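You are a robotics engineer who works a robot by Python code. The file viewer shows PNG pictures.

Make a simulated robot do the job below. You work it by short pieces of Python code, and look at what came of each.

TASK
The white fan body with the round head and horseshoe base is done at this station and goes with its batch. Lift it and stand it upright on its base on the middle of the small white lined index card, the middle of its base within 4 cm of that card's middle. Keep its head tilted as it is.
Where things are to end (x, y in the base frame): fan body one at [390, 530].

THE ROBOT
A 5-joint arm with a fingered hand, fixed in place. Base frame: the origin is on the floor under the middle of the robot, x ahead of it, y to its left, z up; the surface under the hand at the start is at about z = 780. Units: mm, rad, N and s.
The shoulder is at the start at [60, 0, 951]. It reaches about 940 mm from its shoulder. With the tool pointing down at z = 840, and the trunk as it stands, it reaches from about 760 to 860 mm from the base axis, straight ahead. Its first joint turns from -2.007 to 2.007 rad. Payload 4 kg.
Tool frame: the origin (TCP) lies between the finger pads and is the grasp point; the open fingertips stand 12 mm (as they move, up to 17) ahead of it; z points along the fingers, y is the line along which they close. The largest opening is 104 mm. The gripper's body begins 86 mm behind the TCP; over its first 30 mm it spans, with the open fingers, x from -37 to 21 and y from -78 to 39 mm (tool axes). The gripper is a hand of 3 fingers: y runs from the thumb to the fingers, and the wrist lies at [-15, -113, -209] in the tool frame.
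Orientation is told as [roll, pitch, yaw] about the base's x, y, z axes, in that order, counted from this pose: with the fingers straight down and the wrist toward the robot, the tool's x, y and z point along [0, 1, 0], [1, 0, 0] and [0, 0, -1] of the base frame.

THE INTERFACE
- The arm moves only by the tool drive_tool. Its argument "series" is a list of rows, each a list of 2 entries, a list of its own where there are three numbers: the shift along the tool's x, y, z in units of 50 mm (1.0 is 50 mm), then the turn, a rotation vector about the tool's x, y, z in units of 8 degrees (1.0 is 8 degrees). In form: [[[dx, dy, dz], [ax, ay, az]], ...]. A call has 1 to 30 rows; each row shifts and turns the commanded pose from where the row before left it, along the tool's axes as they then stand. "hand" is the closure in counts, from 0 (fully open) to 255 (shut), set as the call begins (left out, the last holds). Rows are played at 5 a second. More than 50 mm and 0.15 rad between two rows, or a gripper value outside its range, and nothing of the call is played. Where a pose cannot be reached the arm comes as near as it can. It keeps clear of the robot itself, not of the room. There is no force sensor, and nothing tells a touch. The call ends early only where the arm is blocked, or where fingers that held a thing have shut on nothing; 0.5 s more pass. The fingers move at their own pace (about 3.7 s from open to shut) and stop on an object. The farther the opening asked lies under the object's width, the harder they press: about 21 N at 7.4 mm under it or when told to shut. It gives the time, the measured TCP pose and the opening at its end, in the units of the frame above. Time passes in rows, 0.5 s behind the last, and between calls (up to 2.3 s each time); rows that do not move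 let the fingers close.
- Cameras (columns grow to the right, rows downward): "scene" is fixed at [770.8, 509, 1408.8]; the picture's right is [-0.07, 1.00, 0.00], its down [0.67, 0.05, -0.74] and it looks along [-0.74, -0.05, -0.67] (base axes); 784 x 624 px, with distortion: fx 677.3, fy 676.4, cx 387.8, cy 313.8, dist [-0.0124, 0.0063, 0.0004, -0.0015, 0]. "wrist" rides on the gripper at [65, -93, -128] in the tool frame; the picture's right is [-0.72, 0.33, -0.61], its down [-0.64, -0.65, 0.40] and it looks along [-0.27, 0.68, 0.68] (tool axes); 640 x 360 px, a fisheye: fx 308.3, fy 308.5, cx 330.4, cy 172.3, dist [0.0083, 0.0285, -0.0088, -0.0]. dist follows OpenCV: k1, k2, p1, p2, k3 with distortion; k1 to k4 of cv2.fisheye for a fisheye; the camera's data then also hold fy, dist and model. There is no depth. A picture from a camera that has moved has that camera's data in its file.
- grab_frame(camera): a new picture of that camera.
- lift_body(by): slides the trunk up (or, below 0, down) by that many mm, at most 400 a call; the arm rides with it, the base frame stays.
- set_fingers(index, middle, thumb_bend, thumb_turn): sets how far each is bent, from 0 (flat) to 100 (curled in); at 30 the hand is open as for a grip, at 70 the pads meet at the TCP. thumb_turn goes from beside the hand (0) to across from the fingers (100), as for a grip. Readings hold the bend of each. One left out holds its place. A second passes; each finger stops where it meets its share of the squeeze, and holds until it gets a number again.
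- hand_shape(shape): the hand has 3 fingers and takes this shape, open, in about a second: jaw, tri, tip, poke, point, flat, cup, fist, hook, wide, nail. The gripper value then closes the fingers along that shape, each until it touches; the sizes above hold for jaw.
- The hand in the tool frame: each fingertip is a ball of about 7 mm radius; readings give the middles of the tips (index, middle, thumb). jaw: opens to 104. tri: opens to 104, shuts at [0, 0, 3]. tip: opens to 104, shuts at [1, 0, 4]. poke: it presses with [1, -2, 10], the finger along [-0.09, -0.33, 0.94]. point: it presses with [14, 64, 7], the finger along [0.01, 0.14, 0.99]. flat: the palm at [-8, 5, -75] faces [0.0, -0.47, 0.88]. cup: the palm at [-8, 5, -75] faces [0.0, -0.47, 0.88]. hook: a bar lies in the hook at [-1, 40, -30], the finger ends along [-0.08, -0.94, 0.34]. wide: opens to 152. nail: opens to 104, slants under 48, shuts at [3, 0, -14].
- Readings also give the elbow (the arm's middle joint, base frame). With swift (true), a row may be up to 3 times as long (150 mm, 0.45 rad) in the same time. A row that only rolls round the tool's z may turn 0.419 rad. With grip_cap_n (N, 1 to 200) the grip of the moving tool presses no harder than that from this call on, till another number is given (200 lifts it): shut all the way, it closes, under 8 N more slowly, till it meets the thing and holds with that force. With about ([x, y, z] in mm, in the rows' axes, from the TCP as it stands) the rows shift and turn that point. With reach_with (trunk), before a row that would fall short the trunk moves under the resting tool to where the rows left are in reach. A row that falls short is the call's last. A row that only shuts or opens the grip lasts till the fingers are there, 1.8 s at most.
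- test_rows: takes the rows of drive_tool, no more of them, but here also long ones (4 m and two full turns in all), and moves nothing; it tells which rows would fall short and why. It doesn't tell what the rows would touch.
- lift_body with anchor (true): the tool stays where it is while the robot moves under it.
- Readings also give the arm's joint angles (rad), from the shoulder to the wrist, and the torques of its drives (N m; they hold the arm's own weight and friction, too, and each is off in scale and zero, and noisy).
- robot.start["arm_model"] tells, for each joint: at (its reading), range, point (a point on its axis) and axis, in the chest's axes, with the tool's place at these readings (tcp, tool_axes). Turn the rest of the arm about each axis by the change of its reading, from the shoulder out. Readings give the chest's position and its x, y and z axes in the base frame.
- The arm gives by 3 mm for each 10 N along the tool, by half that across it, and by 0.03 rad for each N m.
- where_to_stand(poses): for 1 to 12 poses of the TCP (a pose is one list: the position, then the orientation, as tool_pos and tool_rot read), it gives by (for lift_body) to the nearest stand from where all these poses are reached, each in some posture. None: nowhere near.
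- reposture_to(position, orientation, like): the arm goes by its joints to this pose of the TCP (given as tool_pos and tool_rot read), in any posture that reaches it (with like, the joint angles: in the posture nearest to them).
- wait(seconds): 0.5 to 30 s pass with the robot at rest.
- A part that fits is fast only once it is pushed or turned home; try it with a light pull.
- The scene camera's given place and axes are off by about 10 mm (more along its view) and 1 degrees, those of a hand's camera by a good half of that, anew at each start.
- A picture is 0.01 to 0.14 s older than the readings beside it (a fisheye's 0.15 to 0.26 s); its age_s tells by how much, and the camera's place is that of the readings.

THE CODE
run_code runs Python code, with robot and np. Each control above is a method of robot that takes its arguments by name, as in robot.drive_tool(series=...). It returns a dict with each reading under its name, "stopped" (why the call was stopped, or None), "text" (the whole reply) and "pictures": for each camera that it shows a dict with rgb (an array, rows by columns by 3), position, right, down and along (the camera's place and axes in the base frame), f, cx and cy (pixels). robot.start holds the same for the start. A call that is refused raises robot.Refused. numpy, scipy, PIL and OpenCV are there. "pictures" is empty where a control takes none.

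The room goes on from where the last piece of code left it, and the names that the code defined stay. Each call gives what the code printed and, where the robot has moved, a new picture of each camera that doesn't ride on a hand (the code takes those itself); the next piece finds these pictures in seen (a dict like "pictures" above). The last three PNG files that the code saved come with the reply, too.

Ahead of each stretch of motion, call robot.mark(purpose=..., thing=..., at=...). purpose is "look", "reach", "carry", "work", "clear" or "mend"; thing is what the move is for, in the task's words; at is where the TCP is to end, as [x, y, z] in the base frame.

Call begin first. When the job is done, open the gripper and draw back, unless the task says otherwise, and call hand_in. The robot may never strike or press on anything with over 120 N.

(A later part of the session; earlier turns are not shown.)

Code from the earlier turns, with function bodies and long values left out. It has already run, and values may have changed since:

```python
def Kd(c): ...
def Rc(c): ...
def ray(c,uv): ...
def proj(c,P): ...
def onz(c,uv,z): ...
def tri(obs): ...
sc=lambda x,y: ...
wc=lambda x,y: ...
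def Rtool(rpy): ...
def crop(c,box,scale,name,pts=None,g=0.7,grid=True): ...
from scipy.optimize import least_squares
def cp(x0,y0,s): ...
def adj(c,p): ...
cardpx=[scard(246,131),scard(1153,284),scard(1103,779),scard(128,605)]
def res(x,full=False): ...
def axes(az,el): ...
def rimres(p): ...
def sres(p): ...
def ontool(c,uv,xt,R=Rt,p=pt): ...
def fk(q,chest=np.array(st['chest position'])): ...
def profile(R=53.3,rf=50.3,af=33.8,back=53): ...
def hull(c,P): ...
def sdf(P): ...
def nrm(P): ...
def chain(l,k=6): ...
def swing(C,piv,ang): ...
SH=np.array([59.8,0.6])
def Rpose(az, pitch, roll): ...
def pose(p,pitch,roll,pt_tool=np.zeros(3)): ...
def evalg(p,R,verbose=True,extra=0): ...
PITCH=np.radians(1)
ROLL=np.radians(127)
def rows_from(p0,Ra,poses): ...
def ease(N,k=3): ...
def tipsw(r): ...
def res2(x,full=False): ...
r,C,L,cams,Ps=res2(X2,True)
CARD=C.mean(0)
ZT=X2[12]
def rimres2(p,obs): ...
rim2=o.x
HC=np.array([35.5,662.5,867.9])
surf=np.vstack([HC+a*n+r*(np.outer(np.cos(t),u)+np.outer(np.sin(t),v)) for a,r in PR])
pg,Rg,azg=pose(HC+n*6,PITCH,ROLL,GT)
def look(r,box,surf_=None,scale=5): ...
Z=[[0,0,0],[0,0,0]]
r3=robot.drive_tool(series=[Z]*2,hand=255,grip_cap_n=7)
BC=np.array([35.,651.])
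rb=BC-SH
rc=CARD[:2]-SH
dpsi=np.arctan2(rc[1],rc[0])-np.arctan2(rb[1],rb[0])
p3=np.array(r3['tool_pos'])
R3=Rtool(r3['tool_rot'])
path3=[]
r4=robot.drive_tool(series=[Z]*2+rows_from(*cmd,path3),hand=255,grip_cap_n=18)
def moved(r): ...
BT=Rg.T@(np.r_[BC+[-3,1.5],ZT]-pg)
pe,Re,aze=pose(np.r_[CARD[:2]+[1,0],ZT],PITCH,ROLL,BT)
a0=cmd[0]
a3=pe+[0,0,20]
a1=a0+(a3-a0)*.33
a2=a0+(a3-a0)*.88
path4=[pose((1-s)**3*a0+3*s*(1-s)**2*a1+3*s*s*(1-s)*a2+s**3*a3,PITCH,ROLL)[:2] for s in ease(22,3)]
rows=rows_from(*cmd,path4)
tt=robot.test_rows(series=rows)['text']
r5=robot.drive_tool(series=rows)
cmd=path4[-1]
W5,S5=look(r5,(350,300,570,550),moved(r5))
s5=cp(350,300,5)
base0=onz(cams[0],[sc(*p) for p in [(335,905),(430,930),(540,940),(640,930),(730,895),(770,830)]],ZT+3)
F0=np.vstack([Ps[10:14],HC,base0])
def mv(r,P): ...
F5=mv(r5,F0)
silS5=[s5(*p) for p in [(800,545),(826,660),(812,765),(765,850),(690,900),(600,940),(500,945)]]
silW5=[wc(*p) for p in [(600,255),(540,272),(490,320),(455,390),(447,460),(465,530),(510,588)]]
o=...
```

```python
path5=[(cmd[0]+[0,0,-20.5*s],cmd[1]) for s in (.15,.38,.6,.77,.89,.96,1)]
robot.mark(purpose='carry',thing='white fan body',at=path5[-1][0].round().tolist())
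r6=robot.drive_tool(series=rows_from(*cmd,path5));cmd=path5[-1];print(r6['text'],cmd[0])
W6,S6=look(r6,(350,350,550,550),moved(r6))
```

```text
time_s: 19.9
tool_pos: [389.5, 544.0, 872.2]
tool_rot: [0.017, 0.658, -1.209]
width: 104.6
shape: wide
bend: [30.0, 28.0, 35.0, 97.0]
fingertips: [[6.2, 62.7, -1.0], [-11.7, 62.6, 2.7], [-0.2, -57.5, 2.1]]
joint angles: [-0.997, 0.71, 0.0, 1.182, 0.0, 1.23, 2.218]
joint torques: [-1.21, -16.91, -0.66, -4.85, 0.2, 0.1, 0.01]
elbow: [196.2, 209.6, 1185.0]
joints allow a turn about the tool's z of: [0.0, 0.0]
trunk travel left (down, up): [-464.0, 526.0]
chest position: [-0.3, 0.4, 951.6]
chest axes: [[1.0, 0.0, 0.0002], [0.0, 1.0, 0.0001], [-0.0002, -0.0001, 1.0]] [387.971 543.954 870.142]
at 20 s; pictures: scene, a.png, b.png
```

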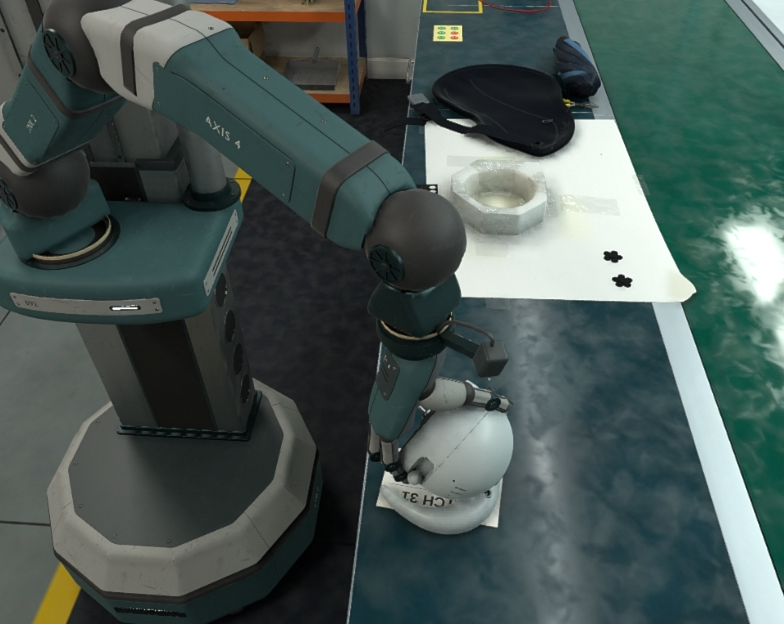

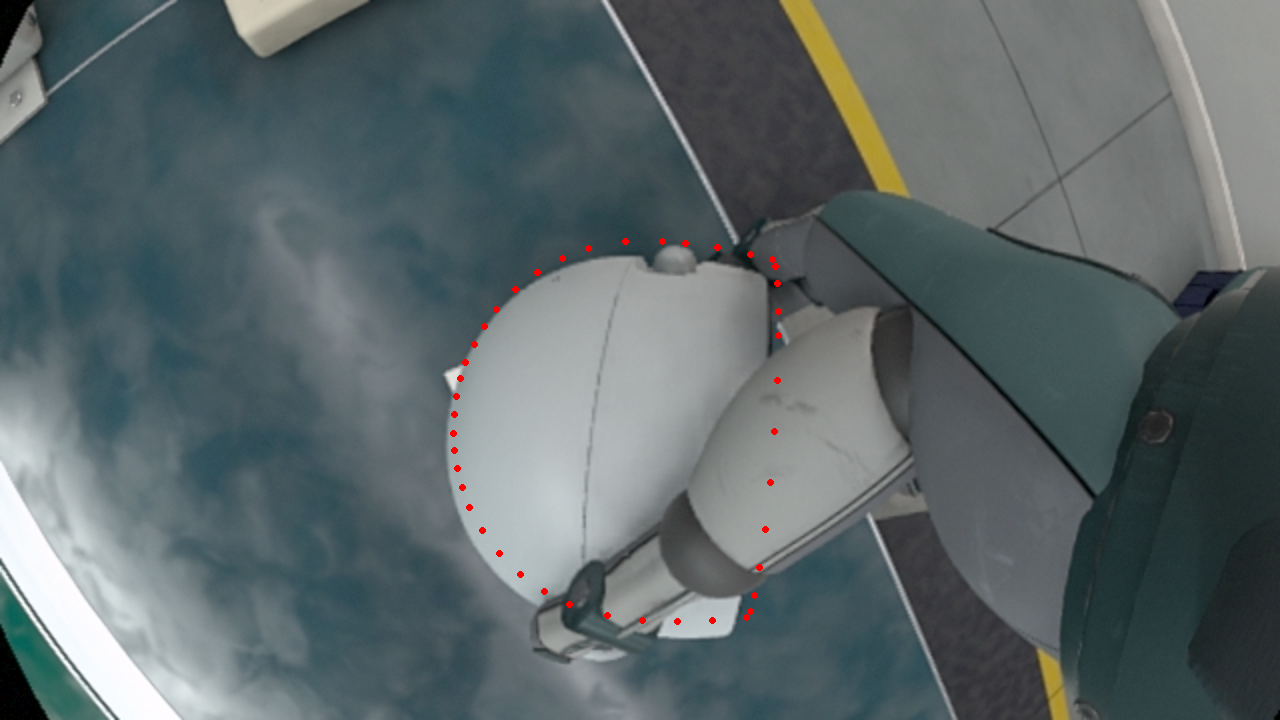

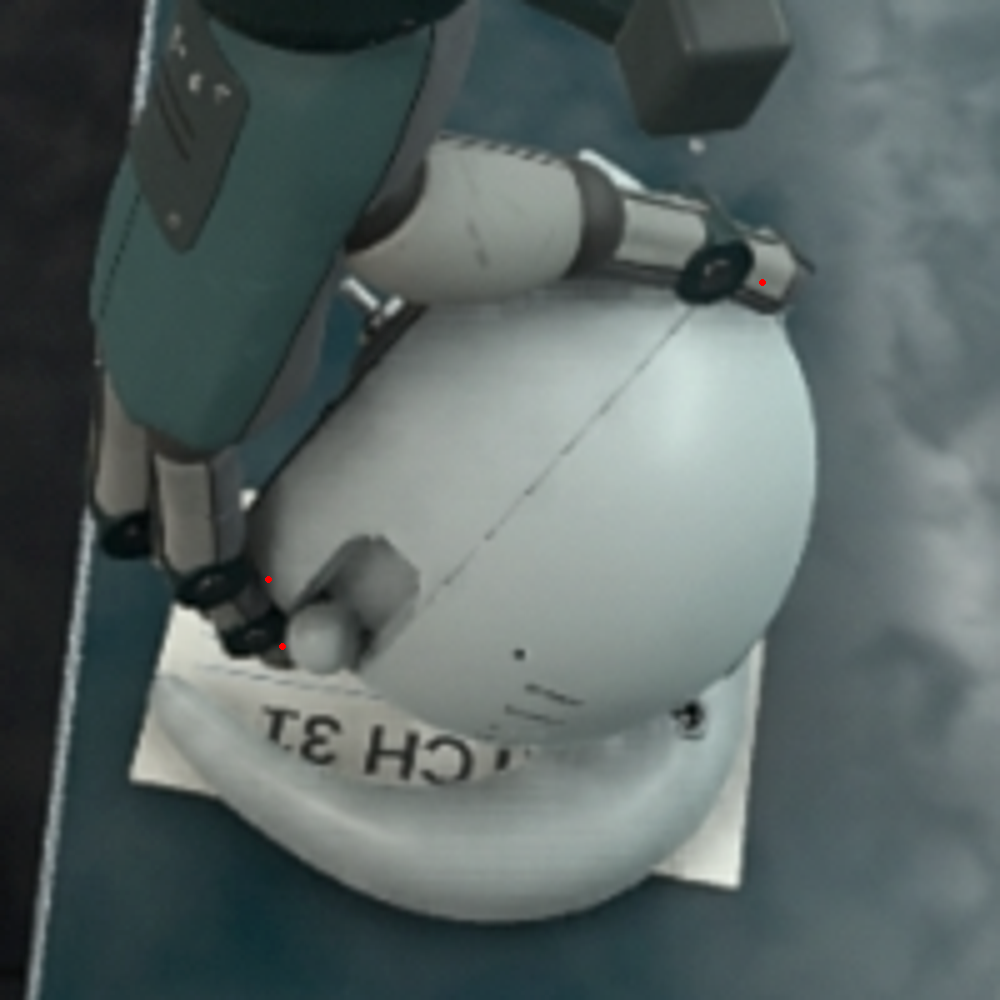

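```python
pout=cmd[0]-cmd[1][:,2]*140+[0,0,25]
robot.mark(purpose='clear',thing='white fan body',at=pout.round().tolist())
r7=robot.drive_tool(series=[Z],hand=0);print(r7['text'])
W7,S7=look(r7,(350,350,550,550),moved(r6))
```

```text
time_s: 21.3
tool_pos: [389.4, 544.3, 870.6]
tool_rot: [0.019, 0.655, -1.21]
width: 151.9
shape: wide
bend: [14.0, 16.0, 0.0, 100.0]
fingertips: [[6.3, 81.7, -13.6], [-11.6, 82.2, -12.7], [0.5, -83.9, -15.5]]
joint angles: [-0.997, 0.714, 0.0, 1.185, 0.0, 1.225, 2.217]
joint torques: [-0.94, -19.45, -0.67, -7.01, 0.17, -0.08, 0.04]
elbow: [195.5, 209.1, 1182.7]
joints allow a turn about the tool's z of: [0.0, 0.0]
trunk travel left (down, up): [-464.0, 526.0]
chest position: [-0.2, 0.7, 951.5]
chest axes: [[1.0, 0.0, 0.0], [0.0, 1.0, -0.0002], [0.0, 0.0002, 1.0]]
at 21 s; pictures: scene, a.png, b.png
```

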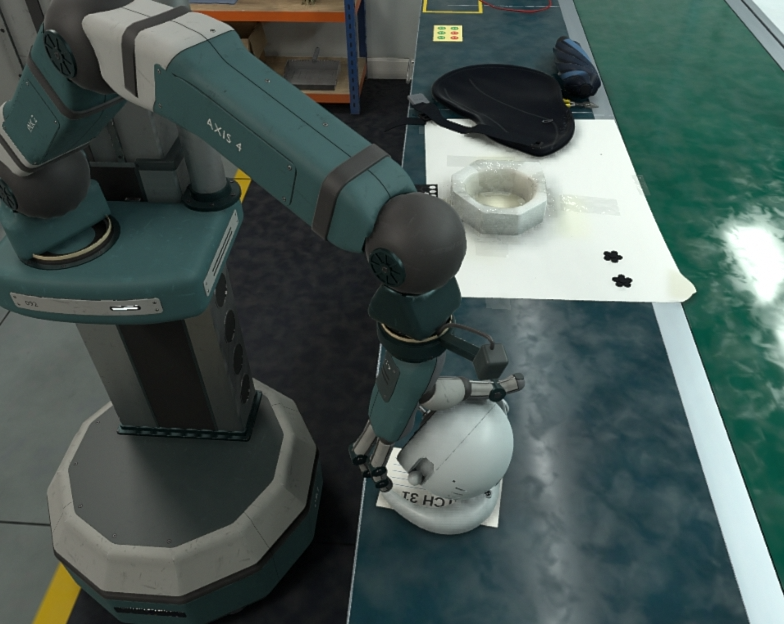

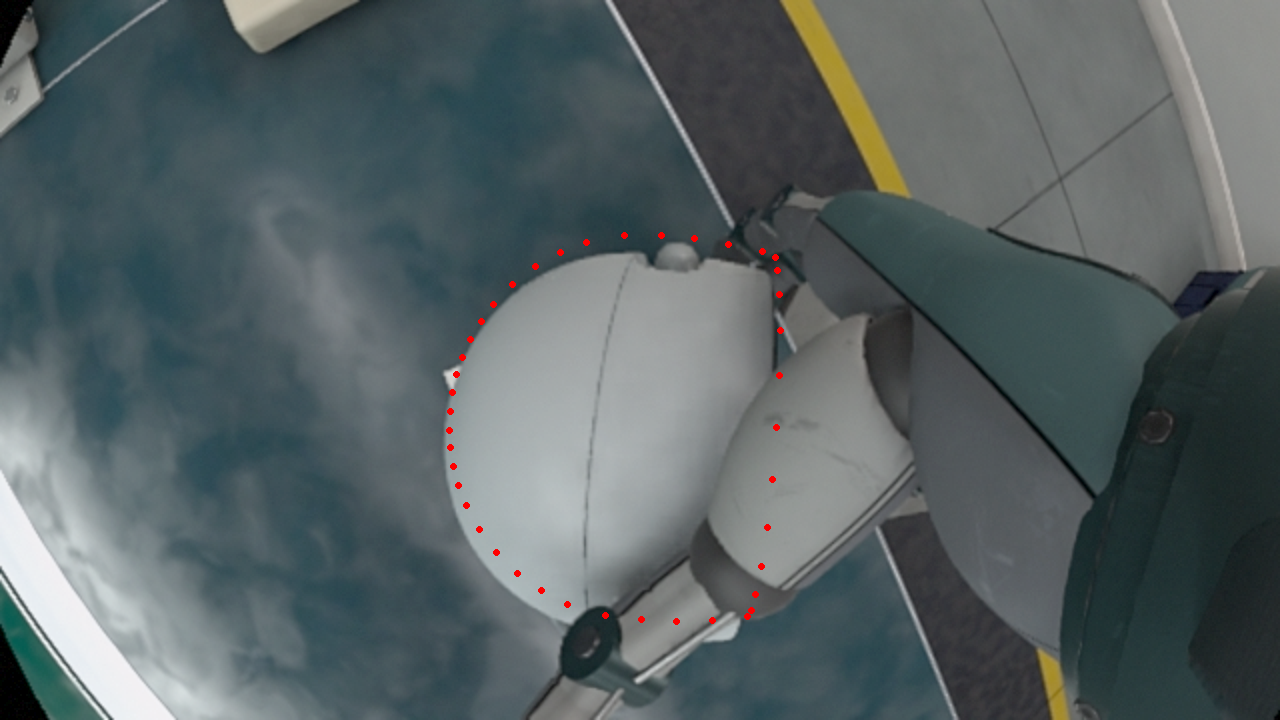

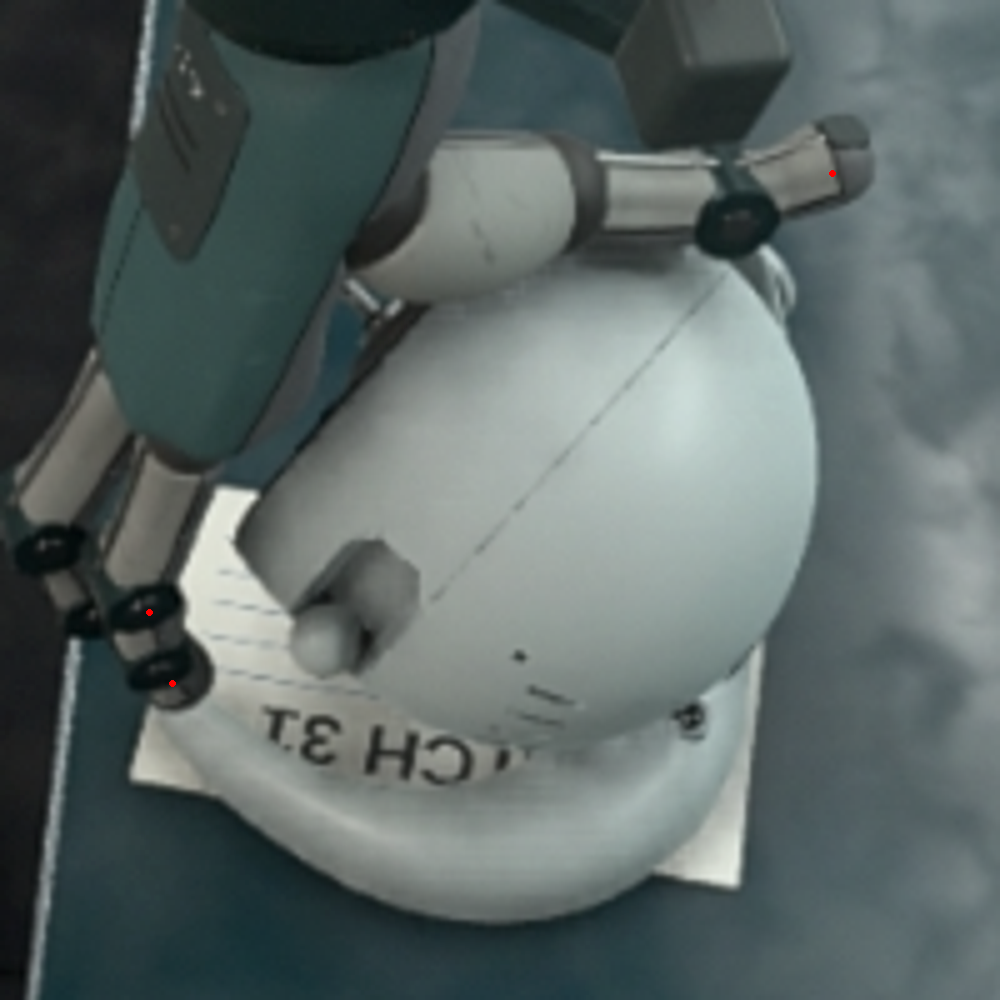

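```python
a0=cmd[0];a1=a0-cmd[1][:,2]*85
path6=[pose((1-s)**2*a0+2*s*(1-s)*a1+s*s*pout,PITCH,ROLL)[:2] for s in ease(11,3)]
rows=rows_from(*cmd,path6);tt=robot.test_rows(series=rows)['text'];assert 'every row is in reach' in tt,tt
r8=robot.drive_tool(series=rows);cmd=path6[-1];print(r8['text'])
W8,S8=look(r8,(350,350,550,550))
crop(W8,(150,160,330,340),6,'c.png',g=.9)
```

```text
time_s: 24.0
tool_pos: [417.4, 464.2, 1005.4]
tool_rot: [0.02, 0.656, -1.316]
width: 151.9
shape: wide
bend: [14.0, 16.0, 0.0, 100.0]
fingertips: [[5.6, 82.6, -14.8], [-11.1, 82.9, -14.3], [0.5, -83.9, -15.5]]
joint angles: [-0.881, 0.482, 0.0, 1.182, 0.0, 1.461, 2.208]
joint torques: [-0.99, -16.93, -0.45, -7.18, 0.21, -0.19, 0.04]
elbow: [178.8, 148.3, 1236.3]
joints allow a turn about the tool's z of: [0.0, 0.0]
trunk travel left (down, up): [-464.0, 526.0]
chest position: [-0.2, 0.8, 951.5]
chest axes: [[1.0, 0.0, 0.0], [0.0, 1.0, -0.0004], [0.0, 0.0004, 1.0]]
at 24 s; pictures: scene, a.png, b.png, c.png
```

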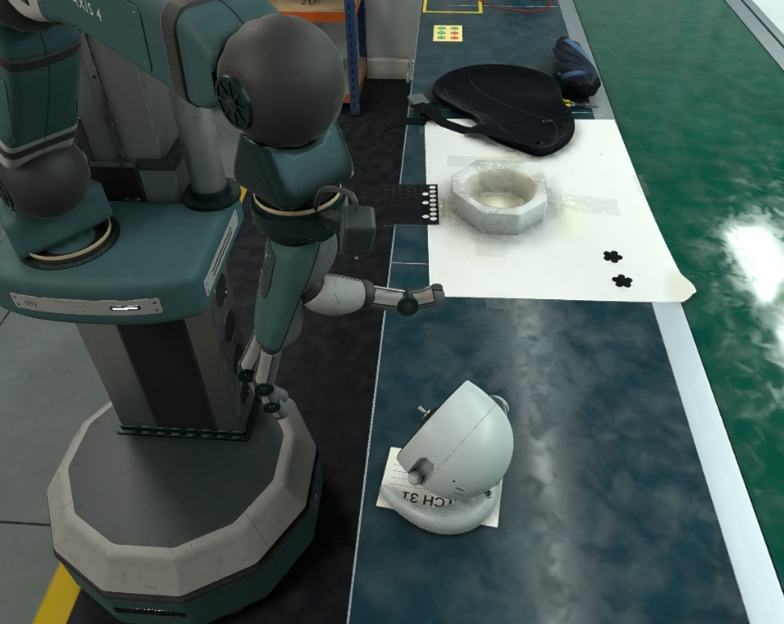

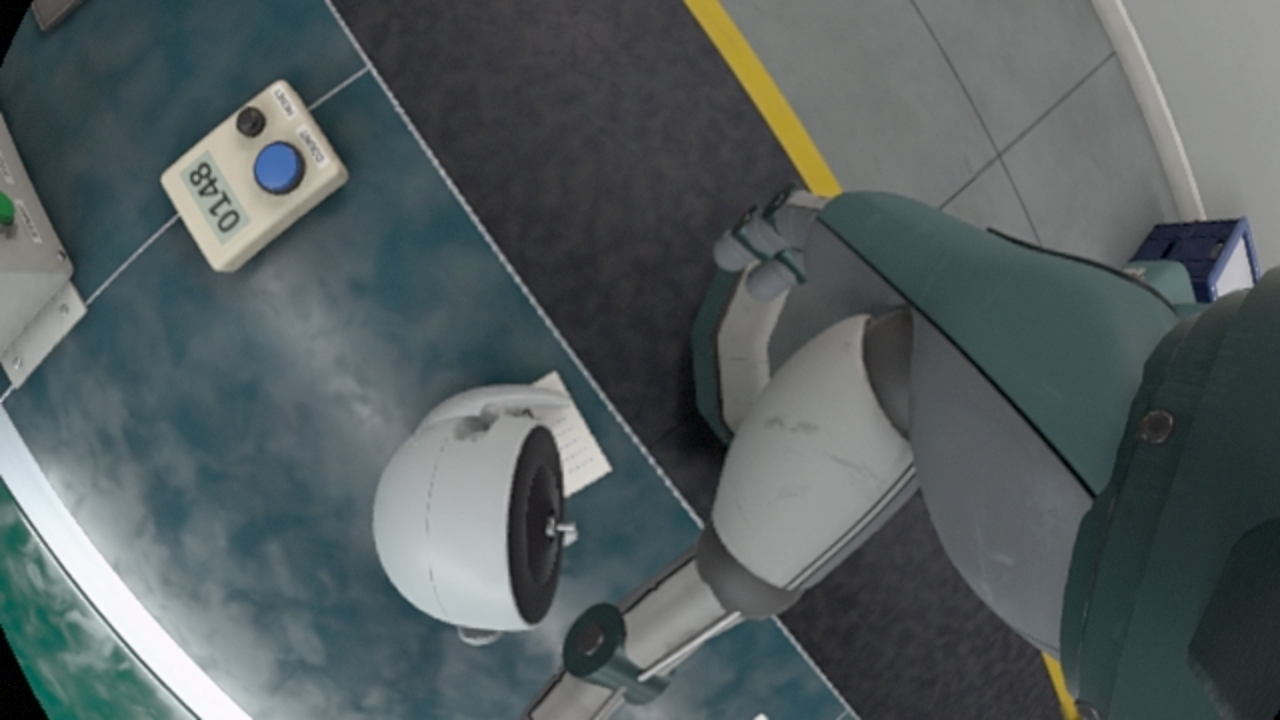

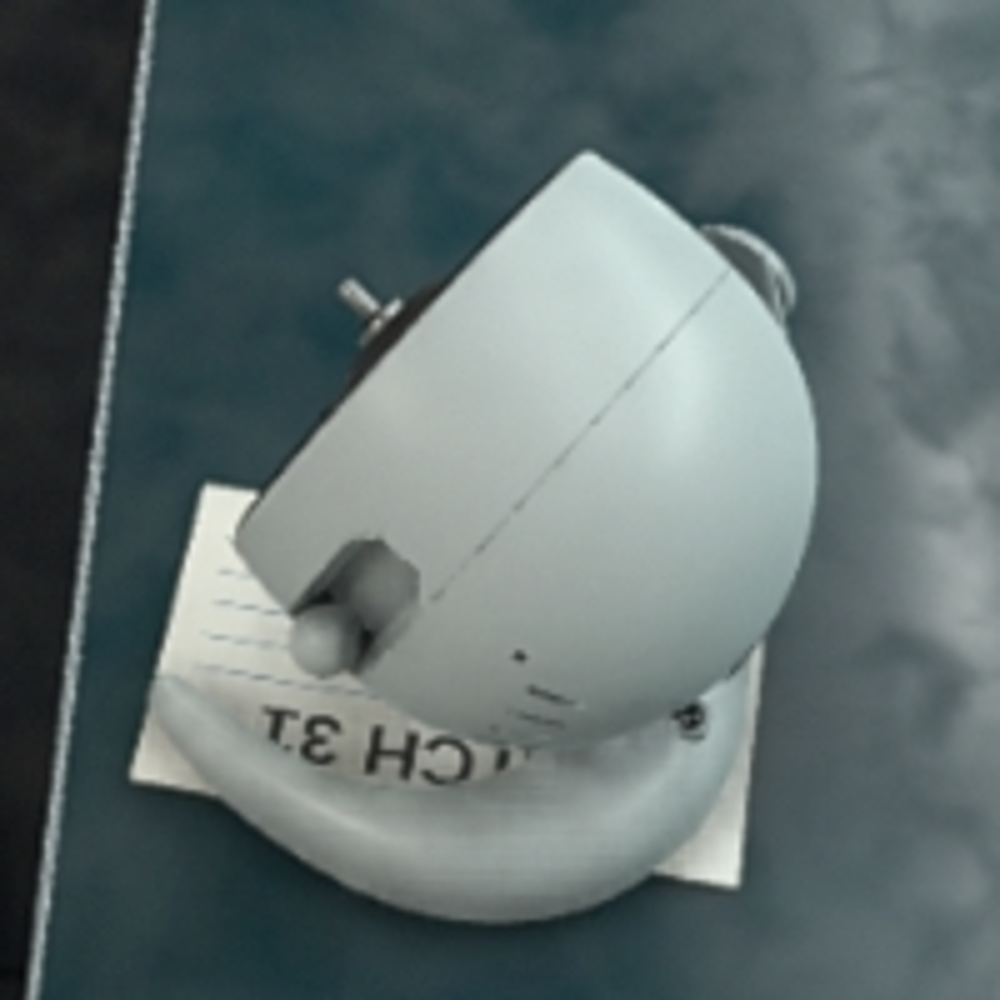

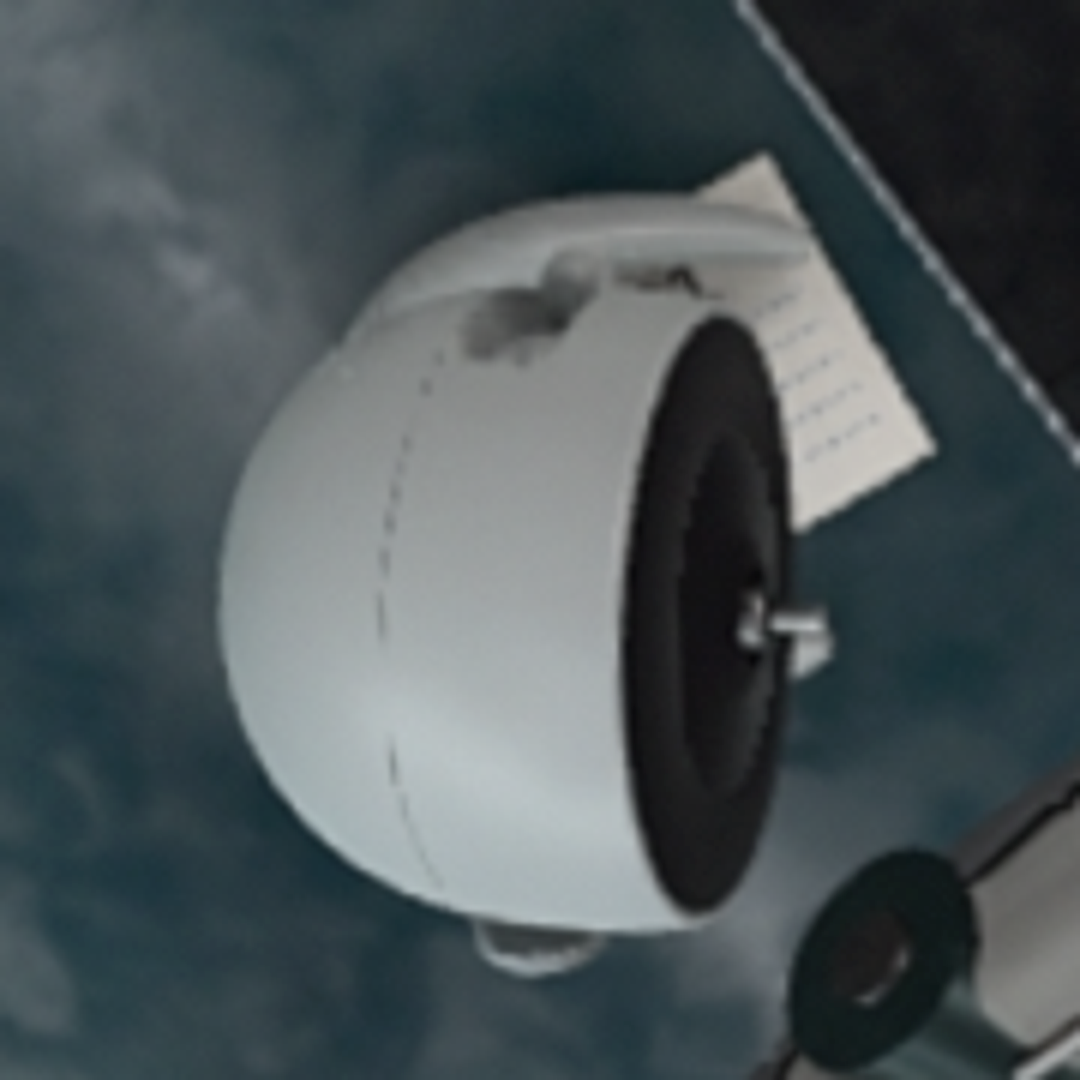

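```python
s8=cp(350,350,5);w8=cp(150,160,6)
B=onz(S8,[s8(*p) for p in [(220,800),(300,862),(400,908),(500,922),(600,903),(680,850),(730,770)]],ZT+3)
o=least_squares(lambda p:np.linalg.norm(B[:,:2]-p[:2],axis=1)-p[2],[385,535,60]);print('base',o.x,'card',CARD,'offset',np.linalg.norm(o.x[:2]-CARD[:2]))
rW=[w8(*p) for p in [(720,317),(675,360),(643,460),(623,600),(625,740),(648,860),(695,914),(745,870),(778,760),(793,560),(782,430),(757,350)]]
rS=[s8(*p) for p in [(578,158),(500,232),(300,452),(243,530)]]
o=least_squares(rimres2,[374,519,881,-2.15,.38,49.4],diff_step=1e-4,args=([(S8,rS),(W8,rW)],));print(o.x,np.round(o.fun,1),'tilt now/before',np.degrees(o.x[4]),np.degrees(rim2[4]))
print('shaft tip now',tri([(S8,s8(345,287)),(W8,w8(825,622))]),'before',Ps[10])
print('card corners',s8(131,778),s8(740,887),s8(205,483),cardpx)
```

```text
base [381.263 536.412  60.752] card [383.093 535.15  782.201] offset 2.222809720022834
[376.286 520.874 884.249  -2.178   0.367  49.353] [-0.6  0.1  0.3  0.2 -0.1 -0.1  0.2  0.1  0.1 -0.1  0.5  0.1 -0.   0.
 -0.1  0.1] tilt now/before 21.055080366618373 21.99015842800005
shaft tip now (array([366.333, 507.883, 889.459]), [np.float64(0.49684195795987957), np.float64(0.4968419579598158)]) before [ 37.696 616.936 890.066]
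card corners (375.7, 505.1) (497.5, 526.9) (390.5, 446.1) [(390.25, 445.875), (503.625, 465.0), (497.375, 526.875), (375.5, 505.125)]
at 24 s; pictures: none, as the robot has not moved
```

Request:
hand_in()

```text
Handed in.
```

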